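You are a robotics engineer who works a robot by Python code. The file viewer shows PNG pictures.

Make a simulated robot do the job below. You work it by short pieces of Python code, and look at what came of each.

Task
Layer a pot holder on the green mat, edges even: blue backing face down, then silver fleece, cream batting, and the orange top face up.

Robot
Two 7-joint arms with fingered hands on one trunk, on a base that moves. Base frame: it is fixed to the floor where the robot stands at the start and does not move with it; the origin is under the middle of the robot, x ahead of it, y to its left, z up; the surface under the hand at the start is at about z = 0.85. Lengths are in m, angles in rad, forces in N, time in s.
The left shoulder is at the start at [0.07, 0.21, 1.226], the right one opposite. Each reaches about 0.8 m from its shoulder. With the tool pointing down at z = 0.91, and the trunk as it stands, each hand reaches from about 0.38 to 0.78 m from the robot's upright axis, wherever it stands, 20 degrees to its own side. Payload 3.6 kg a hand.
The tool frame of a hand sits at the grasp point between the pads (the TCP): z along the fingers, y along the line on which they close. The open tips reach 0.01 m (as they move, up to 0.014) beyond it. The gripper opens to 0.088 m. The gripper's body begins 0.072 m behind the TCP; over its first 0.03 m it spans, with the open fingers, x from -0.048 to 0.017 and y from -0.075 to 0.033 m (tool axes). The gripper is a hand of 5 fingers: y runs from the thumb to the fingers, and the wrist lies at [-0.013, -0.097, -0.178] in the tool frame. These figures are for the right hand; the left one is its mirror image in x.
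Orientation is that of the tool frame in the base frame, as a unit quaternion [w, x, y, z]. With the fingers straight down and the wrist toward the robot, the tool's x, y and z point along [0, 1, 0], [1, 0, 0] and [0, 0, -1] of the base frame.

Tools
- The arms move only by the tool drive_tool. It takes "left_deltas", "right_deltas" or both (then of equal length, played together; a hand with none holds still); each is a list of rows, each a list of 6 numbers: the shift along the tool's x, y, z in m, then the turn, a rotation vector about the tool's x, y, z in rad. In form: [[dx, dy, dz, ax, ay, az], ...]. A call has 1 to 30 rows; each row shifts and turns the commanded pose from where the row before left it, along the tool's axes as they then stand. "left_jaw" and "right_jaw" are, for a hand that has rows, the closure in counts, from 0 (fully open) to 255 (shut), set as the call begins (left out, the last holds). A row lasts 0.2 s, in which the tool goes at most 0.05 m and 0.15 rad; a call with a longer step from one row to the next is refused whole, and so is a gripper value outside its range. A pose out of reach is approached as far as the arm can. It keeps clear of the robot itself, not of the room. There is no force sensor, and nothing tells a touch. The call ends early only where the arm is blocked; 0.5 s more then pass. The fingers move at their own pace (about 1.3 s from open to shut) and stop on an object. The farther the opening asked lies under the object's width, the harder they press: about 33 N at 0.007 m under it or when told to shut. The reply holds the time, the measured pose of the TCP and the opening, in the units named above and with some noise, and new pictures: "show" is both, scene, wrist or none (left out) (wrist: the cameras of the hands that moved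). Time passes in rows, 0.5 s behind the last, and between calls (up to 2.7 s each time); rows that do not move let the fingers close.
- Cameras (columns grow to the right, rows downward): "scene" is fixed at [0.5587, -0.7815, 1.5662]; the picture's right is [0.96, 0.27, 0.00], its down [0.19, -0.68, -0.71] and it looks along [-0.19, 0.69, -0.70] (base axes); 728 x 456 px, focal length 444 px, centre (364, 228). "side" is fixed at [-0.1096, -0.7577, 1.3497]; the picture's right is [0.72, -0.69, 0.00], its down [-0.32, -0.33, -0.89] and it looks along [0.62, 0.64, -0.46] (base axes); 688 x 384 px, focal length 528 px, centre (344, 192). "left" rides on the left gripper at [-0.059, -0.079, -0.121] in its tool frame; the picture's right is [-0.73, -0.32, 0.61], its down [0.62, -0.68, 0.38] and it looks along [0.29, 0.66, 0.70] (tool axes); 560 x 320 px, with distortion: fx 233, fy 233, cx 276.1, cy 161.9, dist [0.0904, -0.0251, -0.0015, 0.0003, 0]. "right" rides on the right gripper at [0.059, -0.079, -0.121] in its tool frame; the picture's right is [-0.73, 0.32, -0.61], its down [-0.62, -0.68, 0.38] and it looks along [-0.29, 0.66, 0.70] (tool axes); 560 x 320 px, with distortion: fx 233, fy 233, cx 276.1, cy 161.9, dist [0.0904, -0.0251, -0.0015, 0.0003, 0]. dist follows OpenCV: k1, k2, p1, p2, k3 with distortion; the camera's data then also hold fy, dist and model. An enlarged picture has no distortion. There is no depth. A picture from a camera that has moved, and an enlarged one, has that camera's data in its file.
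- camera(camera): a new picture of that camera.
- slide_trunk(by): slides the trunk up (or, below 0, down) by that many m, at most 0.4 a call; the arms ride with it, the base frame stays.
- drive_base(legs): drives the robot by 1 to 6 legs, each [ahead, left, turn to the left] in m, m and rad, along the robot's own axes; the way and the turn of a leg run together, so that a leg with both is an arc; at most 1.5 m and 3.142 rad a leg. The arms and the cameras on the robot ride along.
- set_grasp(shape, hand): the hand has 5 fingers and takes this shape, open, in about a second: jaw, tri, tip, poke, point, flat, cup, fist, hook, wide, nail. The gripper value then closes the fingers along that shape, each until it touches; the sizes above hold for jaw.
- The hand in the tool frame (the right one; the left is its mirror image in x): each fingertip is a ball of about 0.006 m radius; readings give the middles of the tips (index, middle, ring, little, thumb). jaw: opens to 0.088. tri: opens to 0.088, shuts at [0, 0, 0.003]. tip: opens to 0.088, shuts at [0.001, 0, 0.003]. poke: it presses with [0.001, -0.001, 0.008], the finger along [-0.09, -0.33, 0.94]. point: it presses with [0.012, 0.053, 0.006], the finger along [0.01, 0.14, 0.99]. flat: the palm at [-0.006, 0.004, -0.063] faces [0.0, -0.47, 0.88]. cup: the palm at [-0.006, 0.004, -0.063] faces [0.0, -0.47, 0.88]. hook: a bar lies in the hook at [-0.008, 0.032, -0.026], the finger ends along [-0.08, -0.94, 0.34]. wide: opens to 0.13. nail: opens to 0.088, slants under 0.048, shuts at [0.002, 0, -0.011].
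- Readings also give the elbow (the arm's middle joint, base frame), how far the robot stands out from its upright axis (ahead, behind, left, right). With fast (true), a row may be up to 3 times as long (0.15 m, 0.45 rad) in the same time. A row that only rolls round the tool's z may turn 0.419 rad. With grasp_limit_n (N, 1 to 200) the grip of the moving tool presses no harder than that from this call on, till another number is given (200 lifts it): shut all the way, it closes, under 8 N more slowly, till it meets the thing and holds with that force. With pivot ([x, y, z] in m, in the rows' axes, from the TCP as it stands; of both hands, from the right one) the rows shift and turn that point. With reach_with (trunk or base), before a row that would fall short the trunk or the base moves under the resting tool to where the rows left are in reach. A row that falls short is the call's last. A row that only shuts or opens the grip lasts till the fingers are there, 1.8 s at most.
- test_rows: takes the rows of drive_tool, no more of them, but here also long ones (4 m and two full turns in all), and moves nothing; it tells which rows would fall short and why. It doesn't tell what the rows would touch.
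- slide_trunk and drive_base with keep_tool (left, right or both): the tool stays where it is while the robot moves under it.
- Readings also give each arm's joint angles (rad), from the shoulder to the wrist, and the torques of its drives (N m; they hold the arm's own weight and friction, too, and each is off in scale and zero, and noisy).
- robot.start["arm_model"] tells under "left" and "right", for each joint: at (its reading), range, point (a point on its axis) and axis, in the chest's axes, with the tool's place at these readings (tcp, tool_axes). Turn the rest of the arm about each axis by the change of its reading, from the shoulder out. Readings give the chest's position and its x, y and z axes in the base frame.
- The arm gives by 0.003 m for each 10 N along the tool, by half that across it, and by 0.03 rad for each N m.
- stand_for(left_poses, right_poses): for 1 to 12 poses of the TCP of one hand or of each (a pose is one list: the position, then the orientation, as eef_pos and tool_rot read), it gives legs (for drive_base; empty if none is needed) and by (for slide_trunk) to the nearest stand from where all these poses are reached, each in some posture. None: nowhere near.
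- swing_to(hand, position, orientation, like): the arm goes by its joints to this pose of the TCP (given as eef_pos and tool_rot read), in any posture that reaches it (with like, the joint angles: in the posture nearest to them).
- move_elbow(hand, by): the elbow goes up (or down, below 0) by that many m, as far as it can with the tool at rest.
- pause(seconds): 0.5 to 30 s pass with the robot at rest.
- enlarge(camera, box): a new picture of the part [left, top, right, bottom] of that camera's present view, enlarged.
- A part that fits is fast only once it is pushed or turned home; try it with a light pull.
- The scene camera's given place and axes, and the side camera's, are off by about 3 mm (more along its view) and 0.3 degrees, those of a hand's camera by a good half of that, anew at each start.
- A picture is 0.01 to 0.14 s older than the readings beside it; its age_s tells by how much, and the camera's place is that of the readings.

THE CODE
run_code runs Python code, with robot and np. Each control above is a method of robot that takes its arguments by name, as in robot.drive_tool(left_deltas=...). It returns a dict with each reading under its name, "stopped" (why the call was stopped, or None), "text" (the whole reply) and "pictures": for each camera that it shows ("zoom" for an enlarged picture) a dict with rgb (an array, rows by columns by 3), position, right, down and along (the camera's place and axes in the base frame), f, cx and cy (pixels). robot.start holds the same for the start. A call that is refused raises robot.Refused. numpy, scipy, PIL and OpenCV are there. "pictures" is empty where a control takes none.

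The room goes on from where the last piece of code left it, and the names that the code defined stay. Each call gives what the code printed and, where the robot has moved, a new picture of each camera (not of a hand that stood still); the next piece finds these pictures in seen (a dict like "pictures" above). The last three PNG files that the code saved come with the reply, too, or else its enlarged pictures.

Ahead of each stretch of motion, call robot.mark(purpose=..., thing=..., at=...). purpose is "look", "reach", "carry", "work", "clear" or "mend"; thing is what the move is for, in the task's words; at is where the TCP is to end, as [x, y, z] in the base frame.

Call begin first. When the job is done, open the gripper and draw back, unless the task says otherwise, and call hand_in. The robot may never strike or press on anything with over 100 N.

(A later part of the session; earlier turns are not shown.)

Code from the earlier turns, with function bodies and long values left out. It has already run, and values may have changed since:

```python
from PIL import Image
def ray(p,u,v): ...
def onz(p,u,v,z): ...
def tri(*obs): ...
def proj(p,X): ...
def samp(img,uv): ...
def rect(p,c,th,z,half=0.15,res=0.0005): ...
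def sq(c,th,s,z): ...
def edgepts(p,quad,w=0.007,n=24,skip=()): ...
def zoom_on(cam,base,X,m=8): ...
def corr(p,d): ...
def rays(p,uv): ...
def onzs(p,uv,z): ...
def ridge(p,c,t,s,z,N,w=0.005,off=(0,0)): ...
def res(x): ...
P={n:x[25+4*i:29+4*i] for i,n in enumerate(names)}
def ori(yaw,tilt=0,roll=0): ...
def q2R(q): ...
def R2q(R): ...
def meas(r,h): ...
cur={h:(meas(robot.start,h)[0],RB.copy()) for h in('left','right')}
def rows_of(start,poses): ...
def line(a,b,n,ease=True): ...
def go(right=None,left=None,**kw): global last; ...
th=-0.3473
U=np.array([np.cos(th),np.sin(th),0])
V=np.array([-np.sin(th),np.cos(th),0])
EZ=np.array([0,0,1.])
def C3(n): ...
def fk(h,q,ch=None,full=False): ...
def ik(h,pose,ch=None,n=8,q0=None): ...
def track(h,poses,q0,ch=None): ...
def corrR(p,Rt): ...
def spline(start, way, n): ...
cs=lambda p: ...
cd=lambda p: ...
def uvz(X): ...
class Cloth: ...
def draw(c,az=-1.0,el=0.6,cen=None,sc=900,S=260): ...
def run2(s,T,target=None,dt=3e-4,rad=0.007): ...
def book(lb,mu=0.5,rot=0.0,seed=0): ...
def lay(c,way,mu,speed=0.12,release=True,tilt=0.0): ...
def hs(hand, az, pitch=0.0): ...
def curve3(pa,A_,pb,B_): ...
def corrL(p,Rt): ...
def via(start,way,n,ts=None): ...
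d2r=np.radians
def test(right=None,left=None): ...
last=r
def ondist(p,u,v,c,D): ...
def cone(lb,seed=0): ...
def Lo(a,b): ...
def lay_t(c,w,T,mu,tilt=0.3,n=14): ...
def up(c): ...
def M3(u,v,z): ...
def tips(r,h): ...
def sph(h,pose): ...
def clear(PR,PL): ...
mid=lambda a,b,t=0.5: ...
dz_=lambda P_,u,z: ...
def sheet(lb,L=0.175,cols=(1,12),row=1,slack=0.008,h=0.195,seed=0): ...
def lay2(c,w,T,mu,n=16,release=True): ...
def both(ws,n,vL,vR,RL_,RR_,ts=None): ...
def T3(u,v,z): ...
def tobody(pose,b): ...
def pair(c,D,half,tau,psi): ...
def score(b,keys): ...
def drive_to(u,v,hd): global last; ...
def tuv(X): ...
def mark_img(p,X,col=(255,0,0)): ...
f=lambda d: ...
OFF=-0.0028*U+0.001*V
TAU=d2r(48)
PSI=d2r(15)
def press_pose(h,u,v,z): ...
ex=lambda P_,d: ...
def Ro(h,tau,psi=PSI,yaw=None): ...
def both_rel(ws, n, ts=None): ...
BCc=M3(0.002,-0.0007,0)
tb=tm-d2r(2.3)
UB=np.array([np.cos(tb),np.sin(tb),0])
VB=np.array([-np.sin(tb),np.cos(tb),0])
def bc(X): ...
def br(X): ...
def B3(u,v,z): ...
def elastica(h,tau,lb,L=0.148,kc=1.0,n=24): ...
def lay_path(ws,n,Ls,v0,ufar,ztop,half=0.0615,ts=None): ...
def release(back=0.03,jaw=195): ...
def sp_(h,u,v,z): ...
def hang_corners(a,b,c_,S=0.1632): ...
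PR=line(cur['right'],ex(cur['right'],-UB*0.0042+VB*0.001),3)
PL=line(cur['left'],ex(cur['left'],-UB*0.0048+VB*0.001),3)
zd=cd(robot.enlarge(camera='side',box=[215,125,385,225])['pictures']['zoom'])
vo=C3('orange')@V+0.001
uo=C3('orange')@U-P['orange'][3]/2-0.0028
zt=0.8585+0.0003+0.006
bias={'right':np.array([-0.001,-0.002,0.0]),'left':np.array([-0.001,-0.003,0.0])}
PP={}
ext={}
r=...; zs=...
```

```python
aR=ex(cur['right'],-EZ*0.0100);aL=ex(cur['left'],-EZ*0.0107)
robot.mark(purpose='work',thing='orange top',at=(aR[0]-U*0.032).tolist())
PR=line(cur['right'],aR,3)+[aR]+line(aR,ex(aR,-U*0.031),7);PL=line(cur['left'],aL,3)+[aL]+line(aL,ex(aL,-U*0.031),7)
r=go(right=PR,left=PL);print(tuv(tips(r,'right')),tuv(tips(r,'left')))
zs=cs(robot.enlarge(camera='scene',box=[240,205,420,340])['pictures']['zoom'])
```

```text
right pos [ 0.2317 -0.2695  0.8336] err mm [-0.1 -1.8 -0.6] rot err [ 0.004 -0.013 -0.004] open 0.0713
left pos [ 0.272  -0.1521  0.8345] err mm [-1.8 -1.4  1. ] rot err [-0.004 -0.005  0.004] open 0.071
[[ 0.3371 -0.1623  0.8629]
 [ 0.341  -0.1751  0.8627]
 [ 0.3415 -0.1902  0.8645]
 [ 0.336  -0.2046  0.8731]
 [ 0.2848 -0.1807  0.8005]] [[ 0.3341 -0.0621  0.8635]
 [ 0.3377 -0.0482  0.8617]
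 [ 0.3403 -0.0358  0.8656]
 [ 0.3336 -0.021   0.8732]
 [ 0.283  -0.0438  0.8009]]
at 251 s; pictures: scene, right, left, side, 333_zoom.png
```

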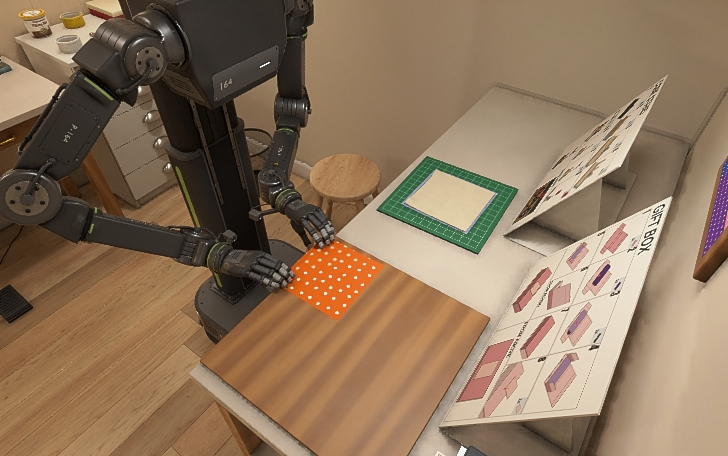

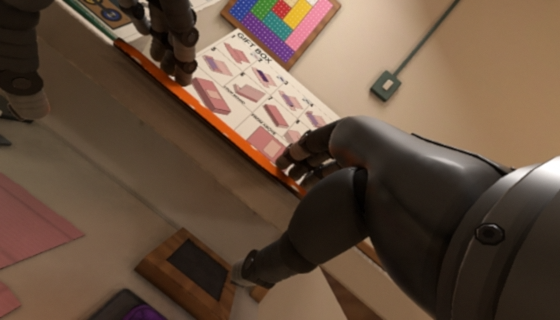

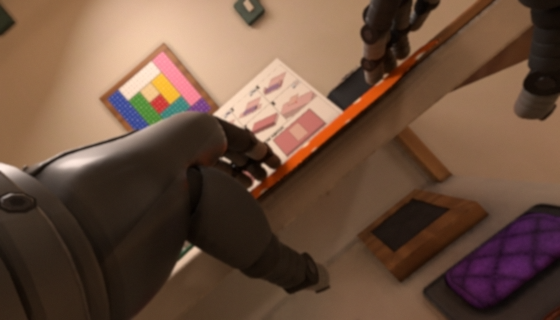

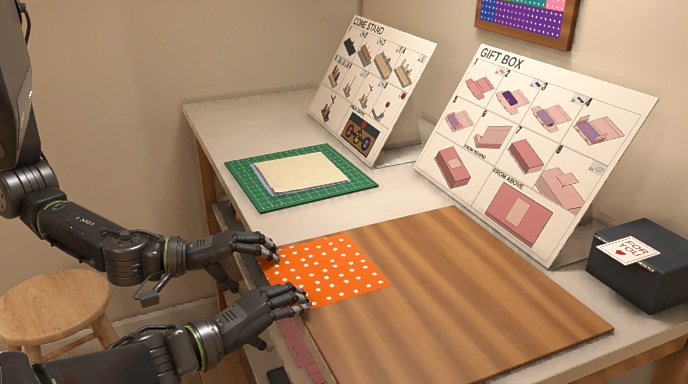

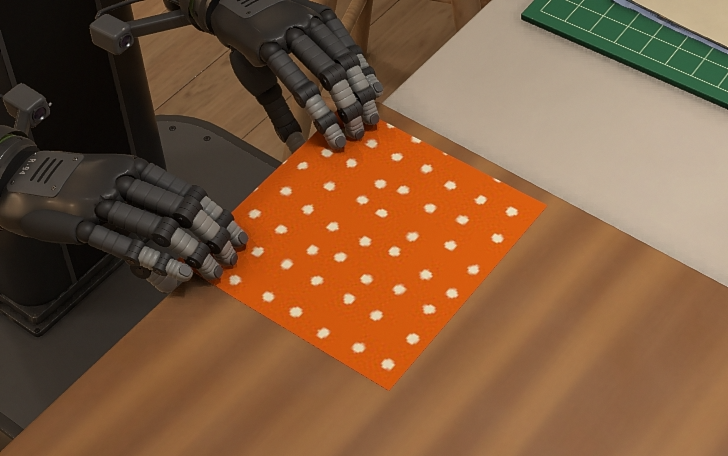

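```python
q=tuv(onzs(zs,[(546,205),(390,390)],0.8585)+OFF);print(q,q[:,0]-0.1632);vs=q[:,1].mean()
bias={'right':np.array([-0.0003,-0.002,-0.001]),'left':np.array([-0.0012,-0.0035,-0.0006])}
PP={}
for h,sg in(('right',-1),('left',1)):
    g=(T3(0.3285,vs+sg*0.0605,0.858)-bias[h],cur[h][1])
    PP[h]=via(cur[h],[ex(cur[h],EZ*0.016+U*0.001),g],6,[0,0.5,1])
robot.mark(purpose='reach',thing='orange top',at=T3(0.321,vs-0.0617,0.863).tolist())
r=go(right=PP['right'][:3],left=PP['left'][:3])
r=go(right=PP['right'][3:],left=PP['left'][3:],right_jaw=168,left_jaw=168);print(tuv(tips(r,'right')),tuv(tips(r,'left')))
zr=robot.enlarge(camera='right',box=[170,120,390,280])['pictures']['zoom'];zl=robot.enlarge(camera='left',box=[170,120,390,280])['pictures']['zoom']
zd=cd(robot.enlarge(camera='side',box=[215,225,345,335])['pictures']['zoom'])
```

```text
[[ 0.4711 -0.0287  0.8585]
 [ 0.4756 -0.191   0.8585]] [0.3079 0.3124]
right pos [ 0.2311 -0.2714  0.848 ] err mm [-1.6 -3.4 -2.2] rot err [ 0.001 -0.007 -0.005] open 0.0706
left pos [ 0.2742 -0.1542  0.8491] err mm [-0.5 -3.2 -0.4] rot err [-0.001 -0.003  0.005] open 0.0708
right pos [ 0.2507 -0.2723  0.8573] err mm [-0.5 -2.4 -1.7] rot err [ 0.001 -0.008 -0.007] open 0.0293
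left pos [ 0.2922 -0.1577  0.8589] err mm [-1.1 -3.   0.3] rot err [-0.001 -0.003  0.005] open 0.0316
[[ 0.3417 -0.1619  0.8703]
 [ 0.3468 -0.1753  0.8706]
 [ 0.3492 -0.1896  0.8735]
 [ 0.3444 -0.2043  0.8813]
 [ 0.3165 -0.1737  0.8403]] [[ 0.3426 -0.0577  0.873 ]
 [ 0.3472 -0.0445  0.8724]
 [ 0.3476 -0.03    0.8738]
 [ 0.3454 -0.0157  0.8826]
 [ 0.3151 -0.0464  0.8407]]
at 254 s; pictures: scene, right, left, side, 337_zoom.png, 338_zoom.png, 339_zoom.png
```

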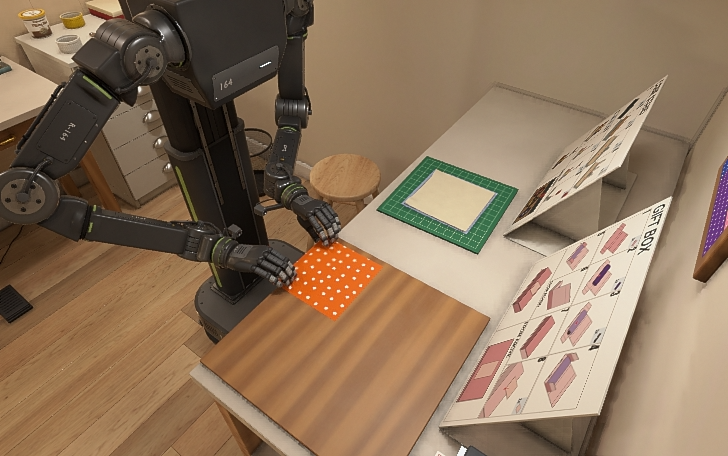

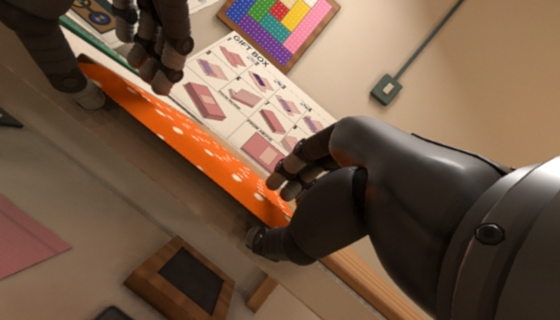

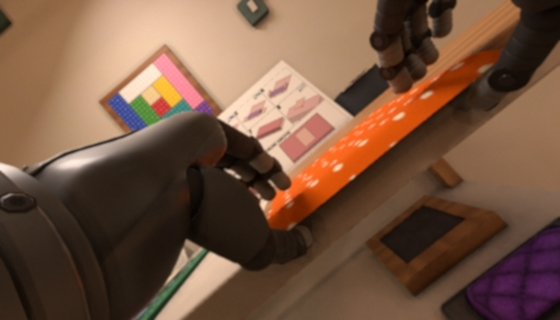

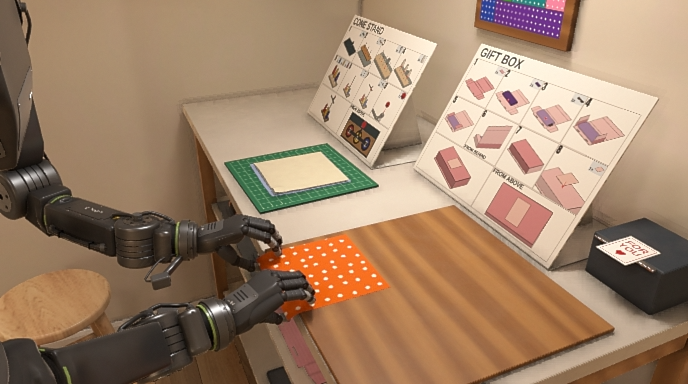

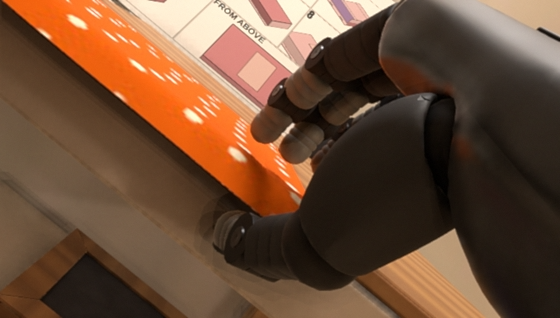

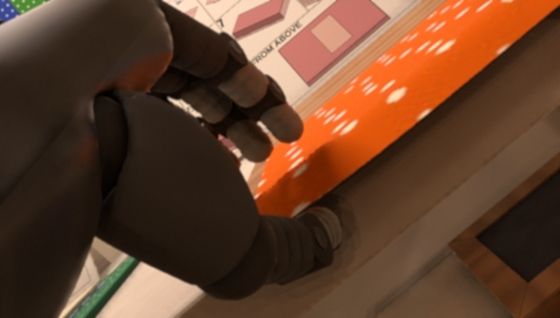

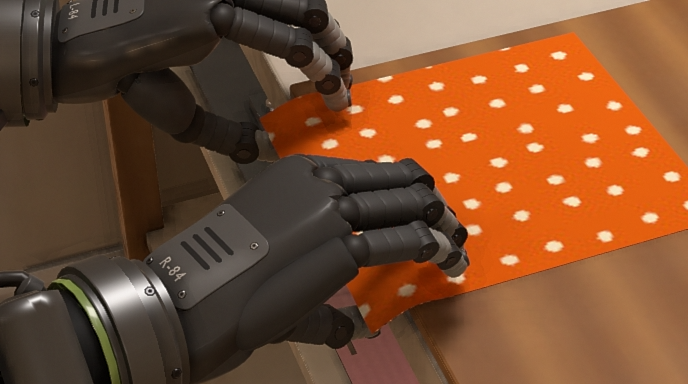

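```python
PR=line(cur['right'],ex(cur['right'],EZ*0.009-U*0.0055),2);PL=line(cur['left'],ex(cur['left'],EZ*0.0075-U*0.0065),2)
r=go(right=PR+[PR[-1]]*4,left=PL+[PL[-1]]*4,right_jaw=255,left_jaw=255,grasp_limit_n=9)
print(r['right_fingertips'],r['left_fingertips'])
zr=robot.enlarge(camera='right',box=[170,120,390,280])['pictures']['zoom'];zl=robot.enlarge(camera='left',box=[170,120,390,280])['pictures']['zoom']
zs=cs(robot.enlarge(camera='scene',box=[240,205,420,340])['pictures']['zoom'])
```

```text
right pos [ 0.2464 -0.2703  0.8665] err mm [ 0.3 -2.2 -1.5] rot err [ 0.001 -0.008 -0.007] open 0.0
left pos [ 0.2858 -0.1549  0.866 ] err mm [-1.4 -2.4 -0.1] rot err [-0.002 -0.003  0.002] open 0.0
[[0.0048, 0.0028, 0.0044], [-0.0089, 0.0032, 0.0055], [-0.0228, -0.002, 0.0004], [-0.036, 0.0006, -0.01], [-0.0009, -0.0038, 0.0043]] [[-0.0058, 0.0031, 0.0039], [0.0097, 0.0014, 0.0038], [0.0227, -0.0021, -0.0005], [0.0364, 0.0002, -0.0101], [0.0006, -0.006, 0.0041]]
at 256 s; pictures: scene, right, left, side, 342_zoom.png, 343_zoom.png, 344_zoom.png
```

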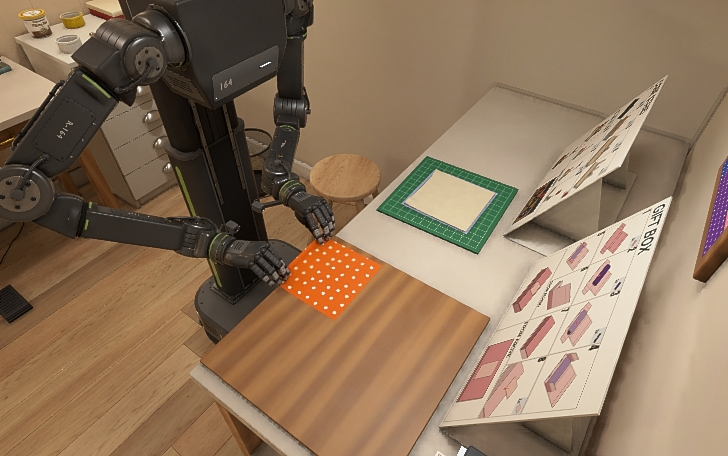

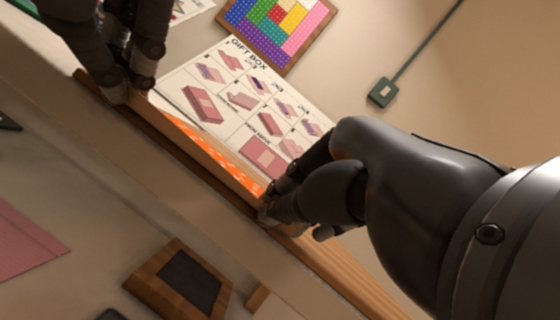

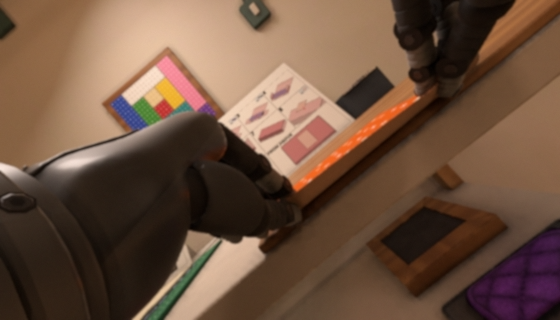

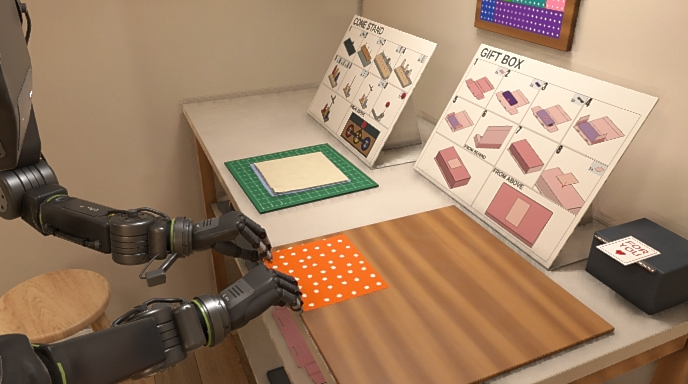

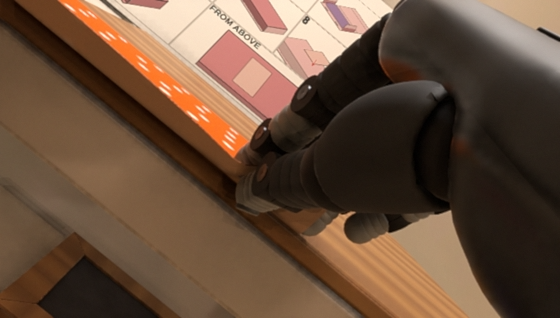

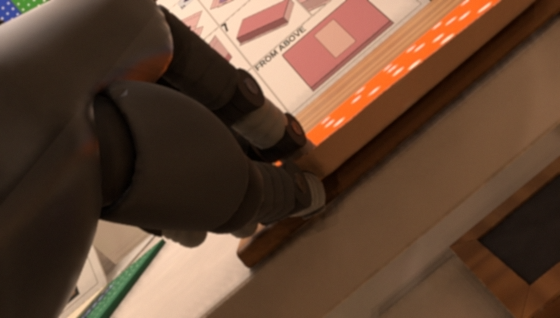

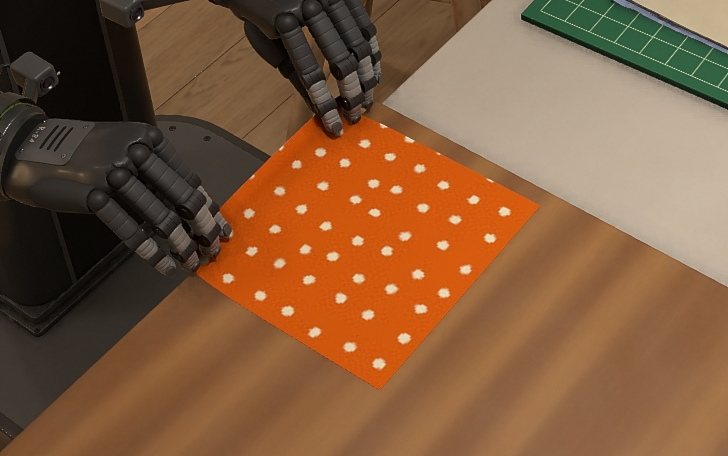

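```python
q=tuv(onzs(zs,[(539,206),(380,389)],0.8585)+OFF);pR_=tuv(meas(last,'right')[0])[0];pL_=tuv(meas(last,'left')[0])[0]
print(q,pL_,pR_,'far corner minus TCP',q[0]-pL_,q[1]-pR_)
robot.mark(purpose='carry',thing='orange top',at=B3(-0.062,-0.057,0.883).tolist())
PR,PL=both_rel([(EZ*0.015+U*0.002,d2r(47)),(EZ*0.055+U*0.022,d2r(42))],6,[0,0.4,1])
r=go(right=PR,left=PL);print(r['right_fingertips'],r['left_fingertips'])
zs=cs(robot.enlarge(camera='scene',box=[240,195,420,330])['pictures']['zoom'])
```

```text
[[ 0.468  -0.0319  0.8585]
 [ 0.4707 -0.1937  0.8585]] [ 0.3215 -0.0484  0.866 ] [ 0.3237 -0.1703  0.8665] far corner minus TCP [ 0.1465  0.0165 -0.0075] [ 0.147  -0.0234 -0.008 ]
right pos [ 0.2652 -0.2784  0.9217] err mm [-1.5 -2.8 -1.3] rot err [ 0.006 -0.001 -0.005] open 0.0
left pos [ 0.3059 -0.1621  0.9208] err mm [-2.  -2.2 -0.3] rot err [ 0.005 -0.002  0.002] open 0.0
[[0.0036, 0.0035, 0.0032], [-0.0089, 0.0032, 0.0055], [-0.0228, -0.002, 0.0004], [-0.036, 0.0006, -0.01], [-0.001, -0.0046, 0.0039]] [[-0.006, 0.0042, 0.004], [0.0095, -0.0003, 0.0043], [0.0227, -0.0021, -0.0005], [0.0364, 0.0002, -0.0101], [-0.0013, -0.004, 0.0044]]
at 258 s; pictures: scene, right, left, side, 347_zoom.png
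```

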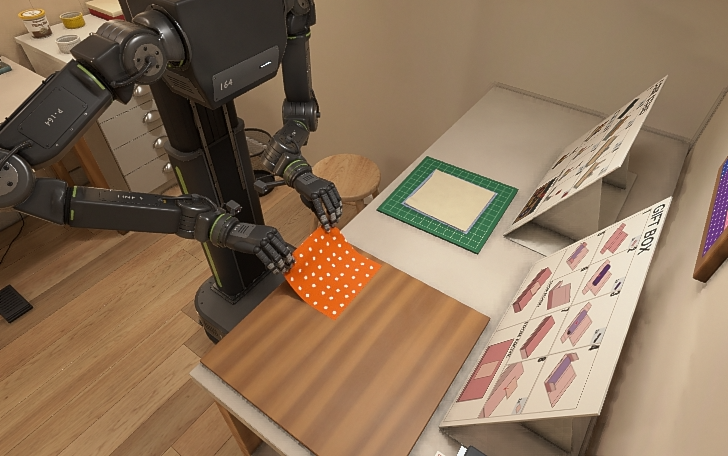

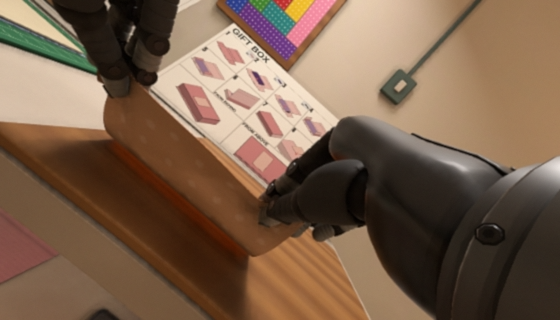

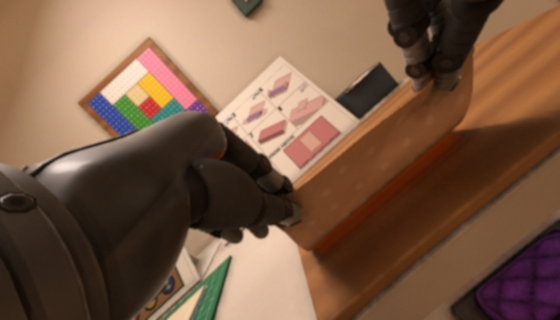

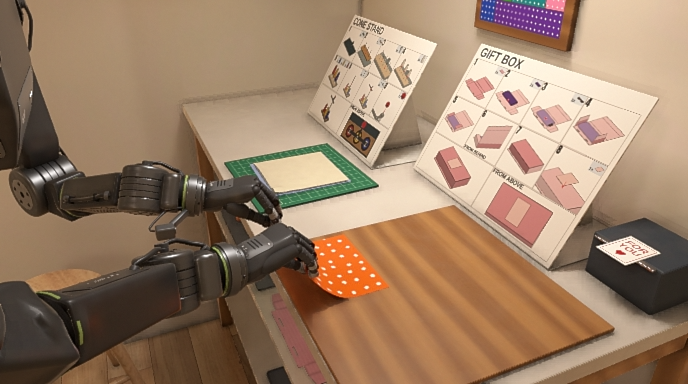

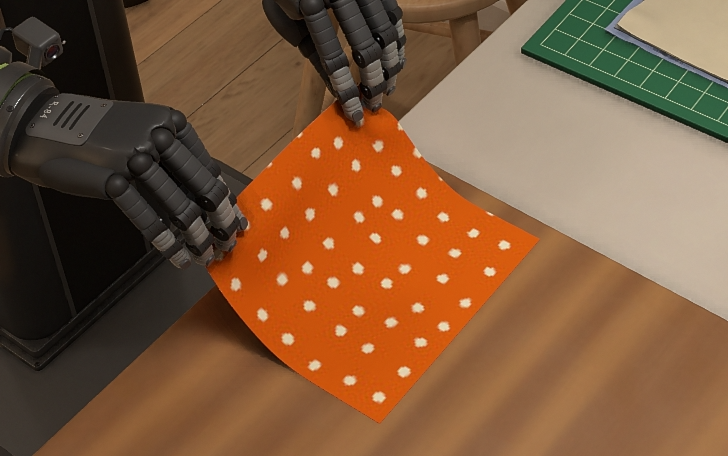

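```python
print(cur)
for h in ['right','left']: print(h, br(cur[h][0]))
```

```text
{'left': (array([ 0.3079, -0.1599,  0.9211]), array([[ 0.5721,  0.6095,  0.5488],
       [ 0.8202, -0.4252, -0.3828],
       [-0.    ,  0.6691, -0.7431]])), 'right': (array([ 0.2667, -0.2756,  0.923 ]), array([[ 0.0854,  0.7404,  0.6667],
       [ 0.9963, -0.0635, -0.0571],
       [ 0.    ,  0.6691, -0.7431]]))}
right [[-0.1399 -0.4109  0.923 ]]
left [[-0.1402 -0.2882  0.9211]]
at 258 s; pictures: none, as the robot has not moved
```

```python
p=robot.camera(camera='scene')['pictures']['scene']; Image.fromarray(p['rgb']).resize((1456,912),Image.LANCZOS).save('a.png')
p=robot.camera(camera='side')['pictures']['side']; Image.fromarray(p['rgb']).resize((1376,768),Image.LANCZOS).save('b.png')
print(tb,th,PSI)
```

```text
-0.34429353073358654 -0.3473 0.2617993877991494
at 261 s; pictures: a.png, b.png
```

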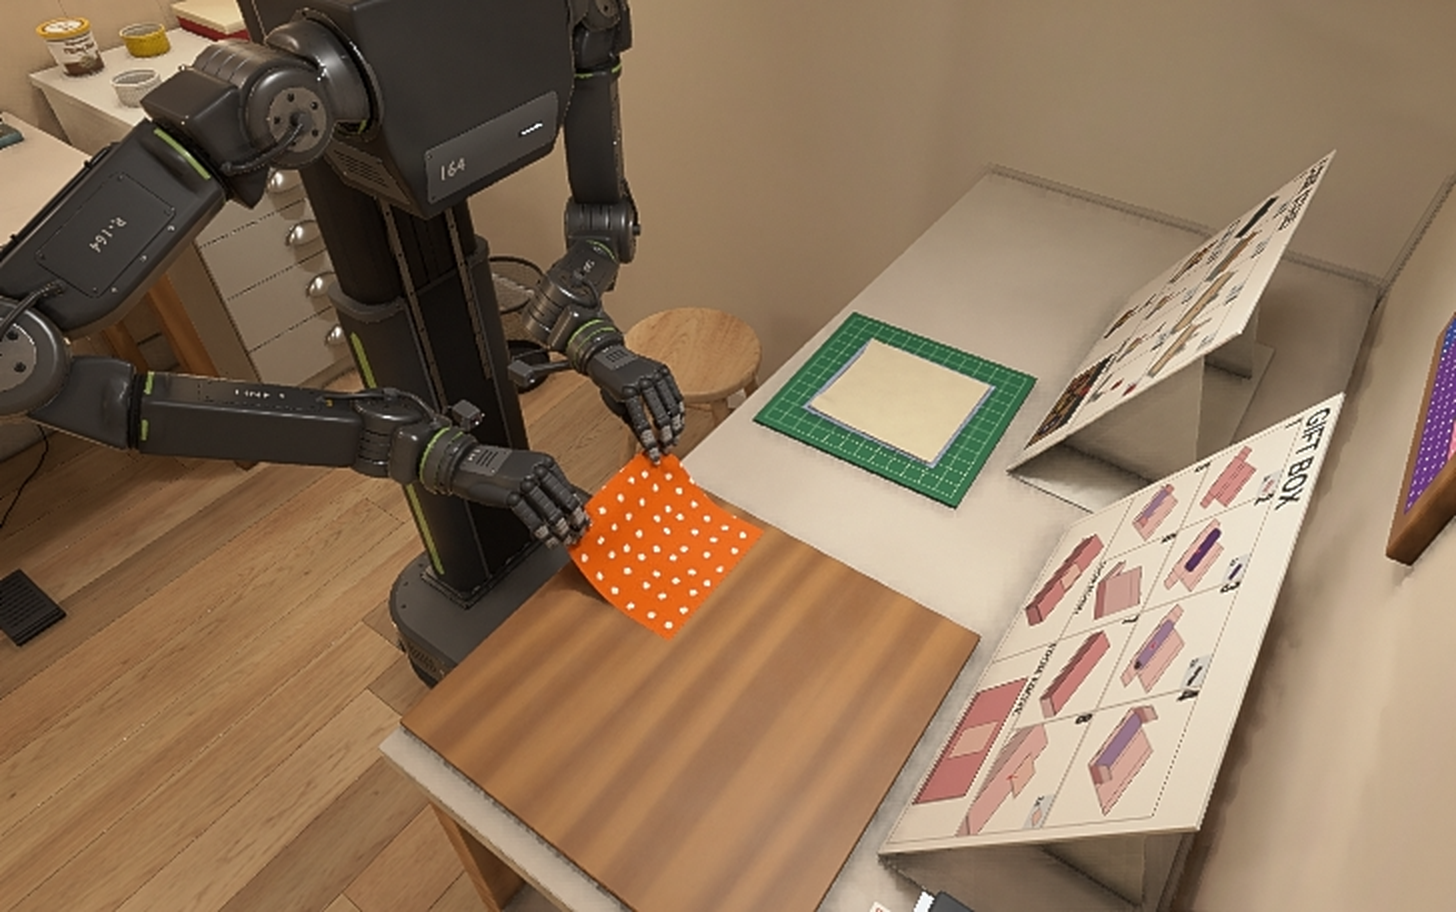

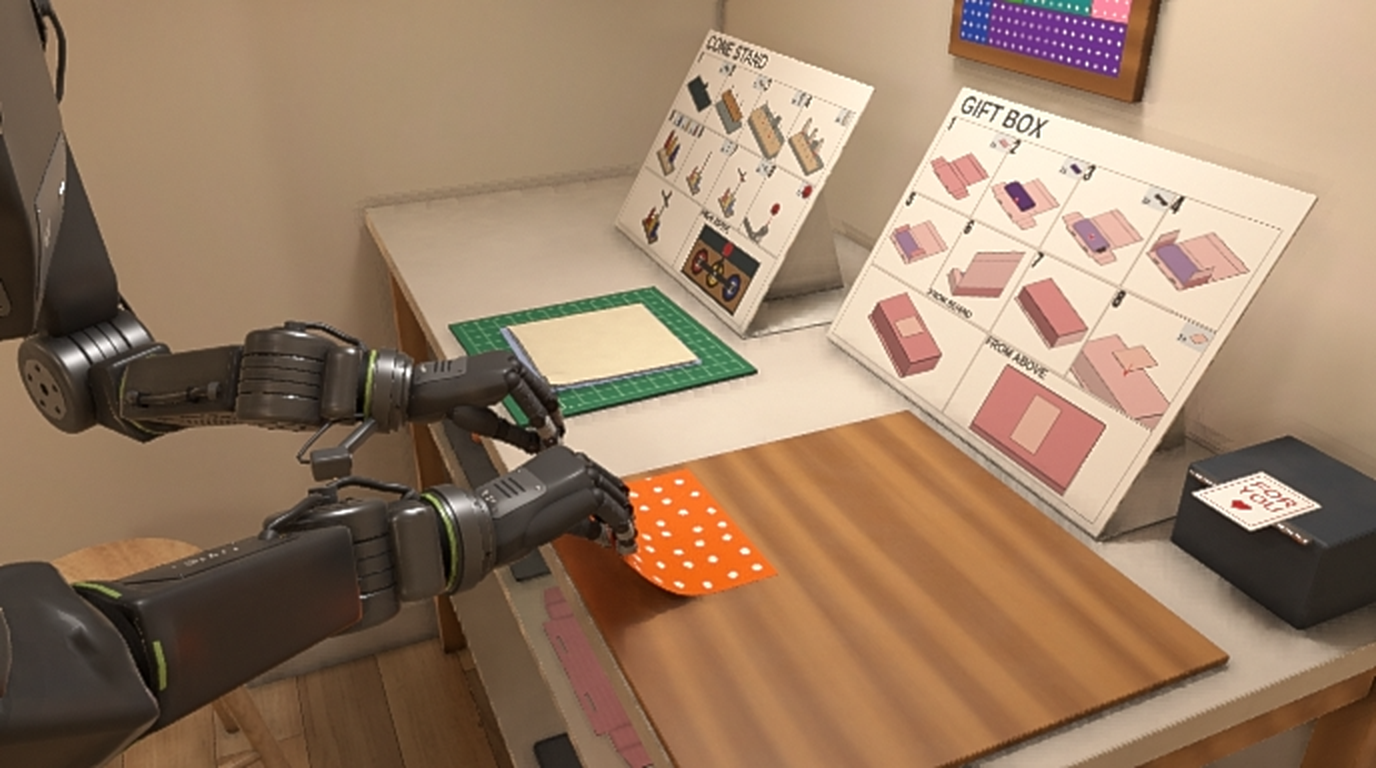

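```python
ws=[(EZ*0.06+U*0.04,d2r(38)),(EZ*0.115+U*0.10+V*0.012,d2r(34)),(EZ*0.13+U*0.165+V*0.17,d2r(32))]
PP=[]
for h,sg in (('right',-1),('left',1)):
    way=[(cur[h][0]+d,Ro(h,t)) for d,t in ws]+[(B3(0.078,0.006+sg*0.061,1.042),Ro(h,d2r(32),yaw=tb))]
    PP.append(via(cur[h],way,26,[0,0.18,0.38,0.68,1]))
if test(*PP):
    robot.mark(purpose='carry',thing='orange top',at=[float(x) for x in B3(-0.067,-0.055,0.873)])
    r=go(right=PP[0],left=PP[1])
    zs=cs(robot.enlarge(camera='scene',box=[370,120,540,255])['pictures']['zoom']);zd=cd(robot.enlarge(camera='side',box=[215,95,395,220])['pictures']['zoom'])
    Image.fromarray(zs['rgb']).save('a.png');Image.fromarray(zd['rgb']).save('b.png');print(zs['rgb'].shape,zd['rgb'].shape)
```

```text
every row is in reach
right pos [ 0.5918 -0.0159  1.0444] err mm [-0.2 -1.9  2.4] rot err [ 0.001 -0.004 -0.005] open 0.0
left pos [0.6338 0.0999 1.0426] err mm [ 0.6 -0.9  0.6] rot err [ 0.001  0.    -0.   ] open 0.0
(456, 728, 3) (384, 688, 3)
at 270 s; pictures: scene, right, left, side, a.png, b.png
```

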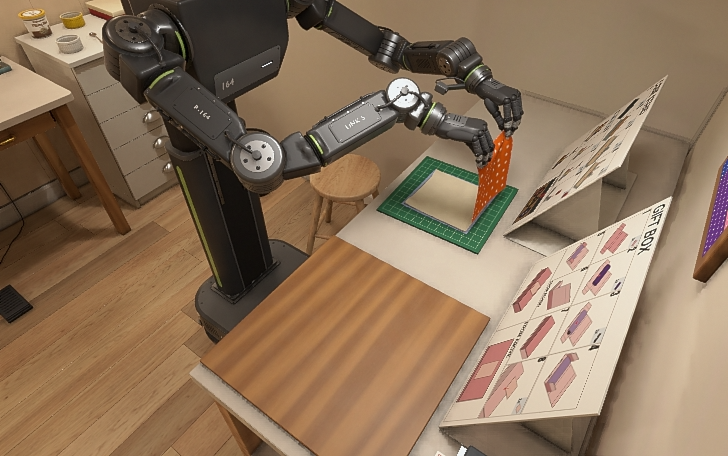

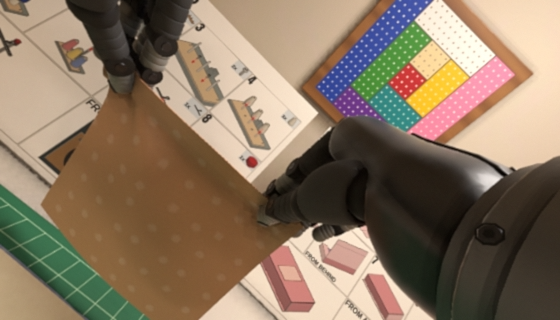

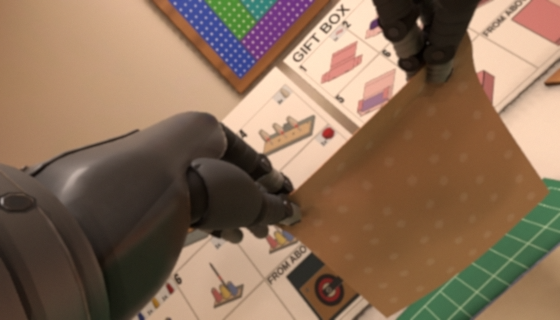

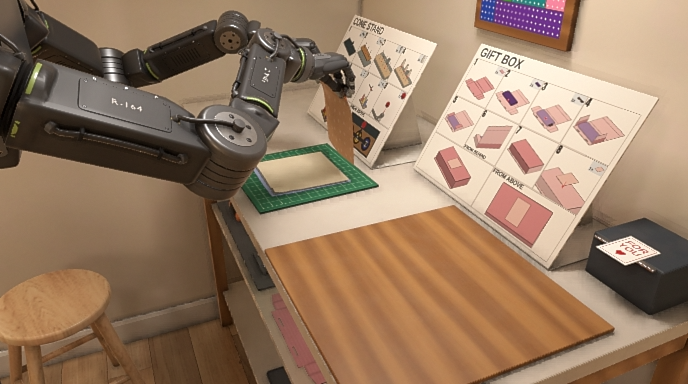

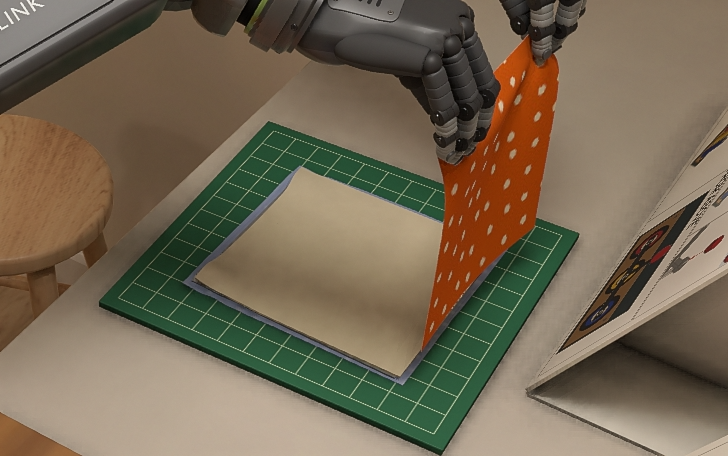

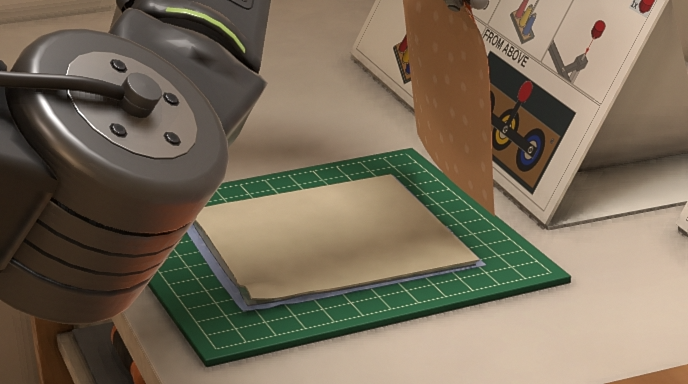

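```python
def crop(p,c,r=30,k=7):
    return Image.fromarray(p['rgb']).crop((c[0]-r,c[1]-r,c[0]+r,c[1]+r)).resize((2*r*k,2*r*k),Image.BICUBIC)
im=Image.new('RGB',(840,840))
for i,(p,c) in enumerate([(zs,(422,350)),(zs,(534,230)),(zd,(494,215)),(zd,(418,136))]): im.paste(crop(p,c),((i%2)*420,(i//2)*420))
im.save('a.png')
print(hang_corners((421.5,352),(494.5,216),(418,136)))
print(hang_corners((421.5,352),(494.5,216),(418,136),S=0.161))
X,e=tri((zs,534,230),(zd,418,136));print(bc(X),e)
```

```text
right [[ 0.0925 -0.0853  0.8923]] [0.0006, 0.0006] left [[0.1038 0.0775 0.8902]] [[536.5877 229.2441]]
hands [[ 0.078 -0.055  1.042]] [[0.078 0.067 1.042]]
(array([ 0.0925, -0.0853,  0.8923]), array([0.1038, 0.0775, 0.8902]))
right [[ 0.0925 -0.0853  0.8923]] [0.0006, 0.0006] left [[0.1029 0.0753 0.8911]] [[534.4998 229.3538]]
hands [[ 0.078 -0.055  1.042]] [[0.078 0.067 1.042]]
(array([ 0.0925, -0.0853,  0.8923]), array([0.1029, 0.0753, 0.8911]))
[[0.1028 0.0746 0.8912]] [0.0002, 0.0002]
at 270 s; pictures: a.png
```

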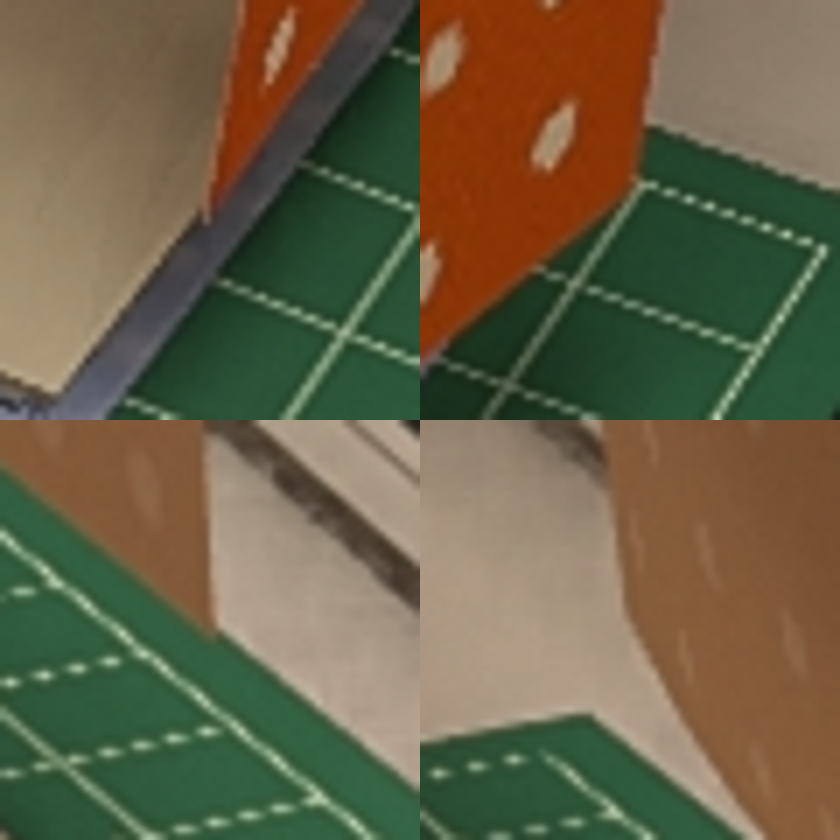

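```python
Ls={'right':0.150,'left':0.150}
ws=[(0.009,0.163,32),(0.0115,0.151,32),(0.022,0.141,32),(0.041,0.122,33),(0.062,0.10,35),(0.083,0.08,36)]
PP=lay_path(ws,18,Ls,0.0095,0.083,0.8625,half=0.061,ts=[0,0.18,0.32,0.46,0.64,0.82,1])
if test(*PP):
    r=go(right=PP[0],left=PP[1])
    zs=cs(robot.enlarge(camera='scene',box=[370,120,540,255])['pictures']['zoom']);zd=cd(robot.enlarge(camera='side',box=[215,95,395,220])['pictures']['zoom'])
    Image.fromarray(zs['rgb']).save('a.png');Image.fromarray(zd['rgb']).save('b.png');Image.fromarray(rect(zs,BCc,tb,0.863,0.13,0.0003)).save('c.png')
```

```text
every row is in reach
right pos [0.5185 0.0124 0.9426] err mm [-1.2 -3.2  0.1] rot err [-0.001  0.001  0.002] open 0.0
left pos [0.5601 0.1276 0.9437] err mm [-0.8 -2.8  1.2] rot err [ 0.001 -0.003  0.003] open 0.0
at 278 s; pictures: scene, right, left, side, a.png, b.png, c.png
```

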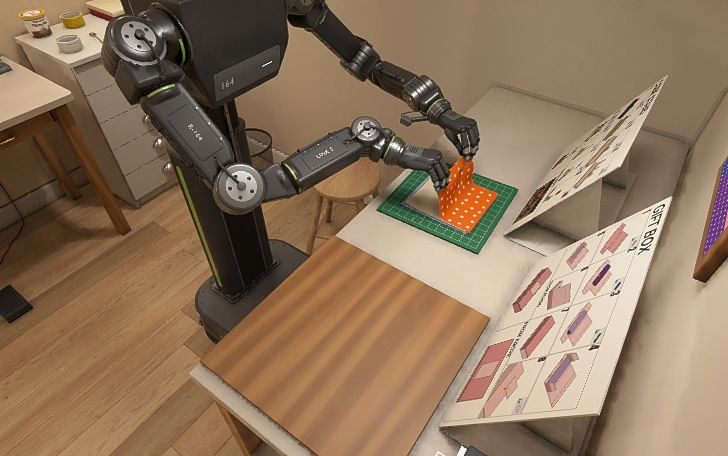

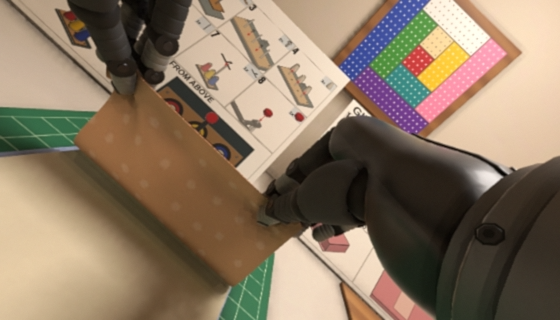

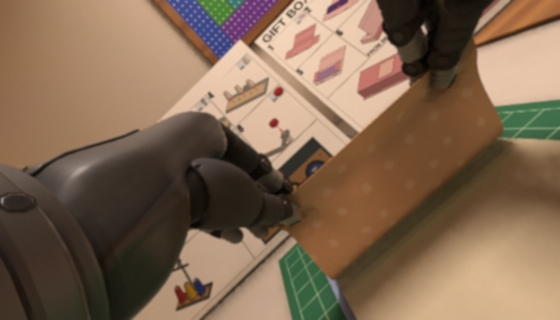

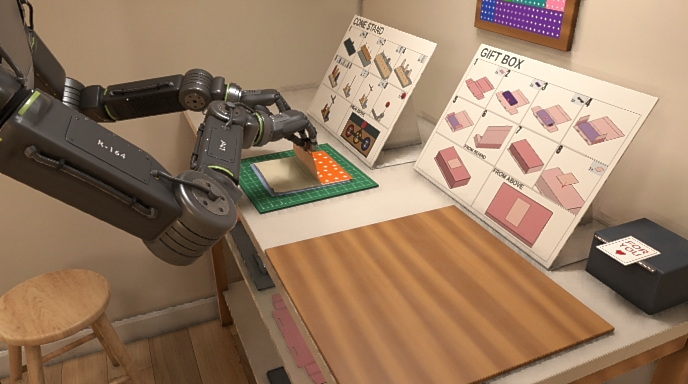

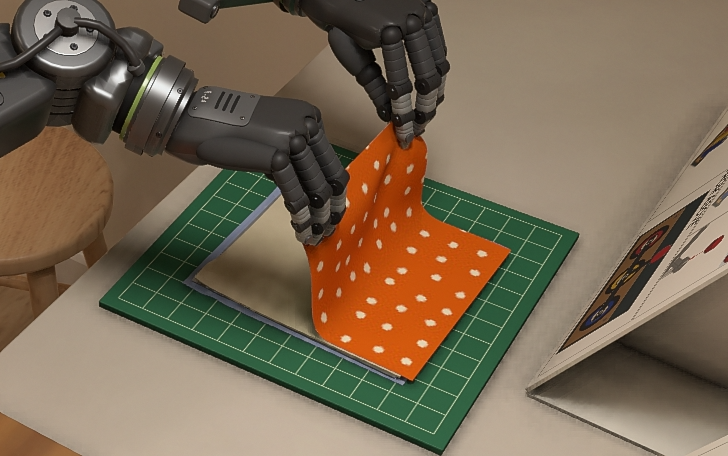

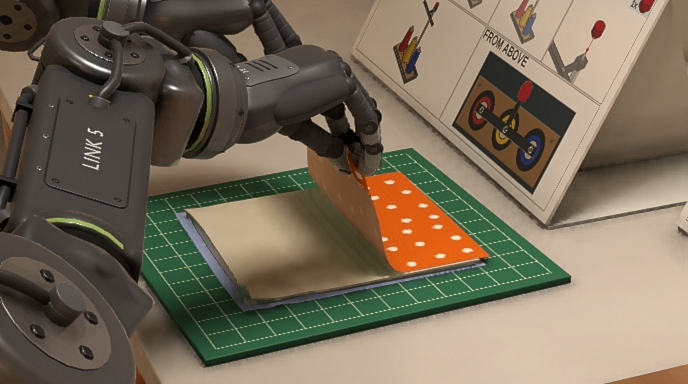

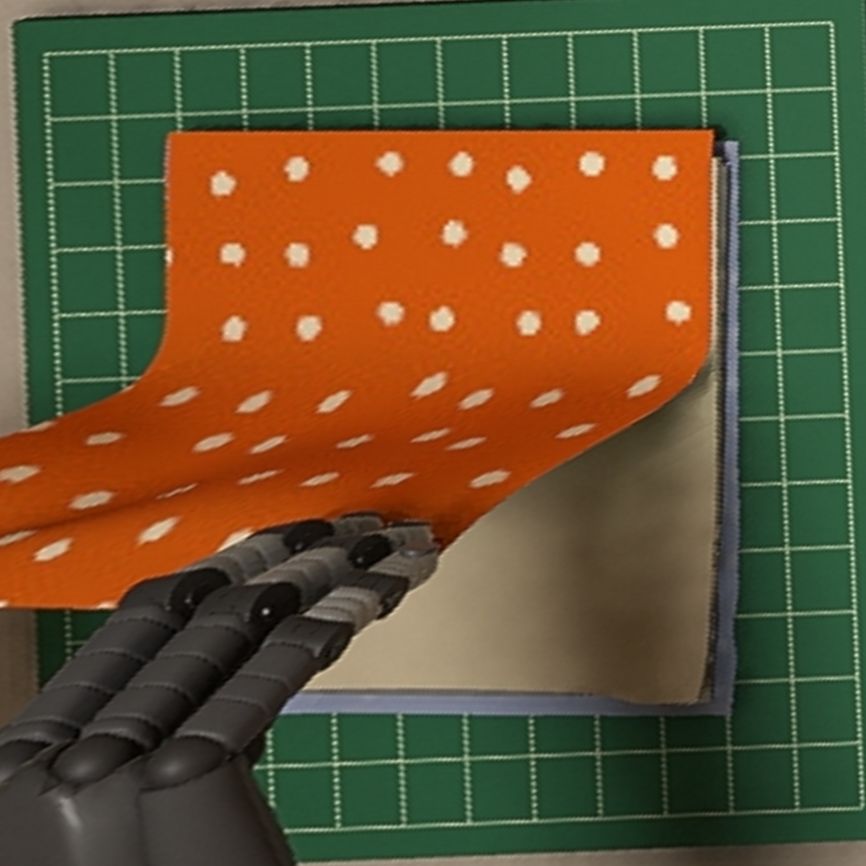

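```python
ws=[(0.108,0.061,37),(0.130,0.04,36),(0.1425,0.021,34)]
PP=lay_path(ws,11,Ls,0.0095,0.083,0.8625,half=0.061)
def look():
    global zs,zd
    zs=cs(robot.enlarge(camera='scene',box=[370,120,540,255])['pictures']['zoom']);zd=cd(robot.enlarge(camera='side',box=[225,125,395,220])['pictures']['zoom'])
    Image.fromarray(zs['rgb']).save('a.png');Image.fromarray(zd['rgb']).save('b.png');Image.fromarray(rect(zs,BCc,tb,0.863,0.13,0.0003)).save('c.png')
if test(*PP):
    r=go(right=PP[0],left=PP[1]);look()
    print(br(meas(r,'right')[0]),br(meas(r,'left')[0]))
```

```text
every row is in reach
right pos [0.4645 0.0321 0.883 ] err mm [ 0.8 -3.6 -0.5] rot err [ 0.006 -0.002  0.003] open 0.0
left pos [0.5033 0.1469 0.8833] err mm [-1.6 -3.6 -0.2] rot err [-0.001  0.002  0.002] open 0.0
[[-0.0576 -0.0546  0.883 ]] [[-0.0598  0.0666  0.8833]]
at 282 s; pictures: scene, right, left, side, a.png, b.png, c.png
```

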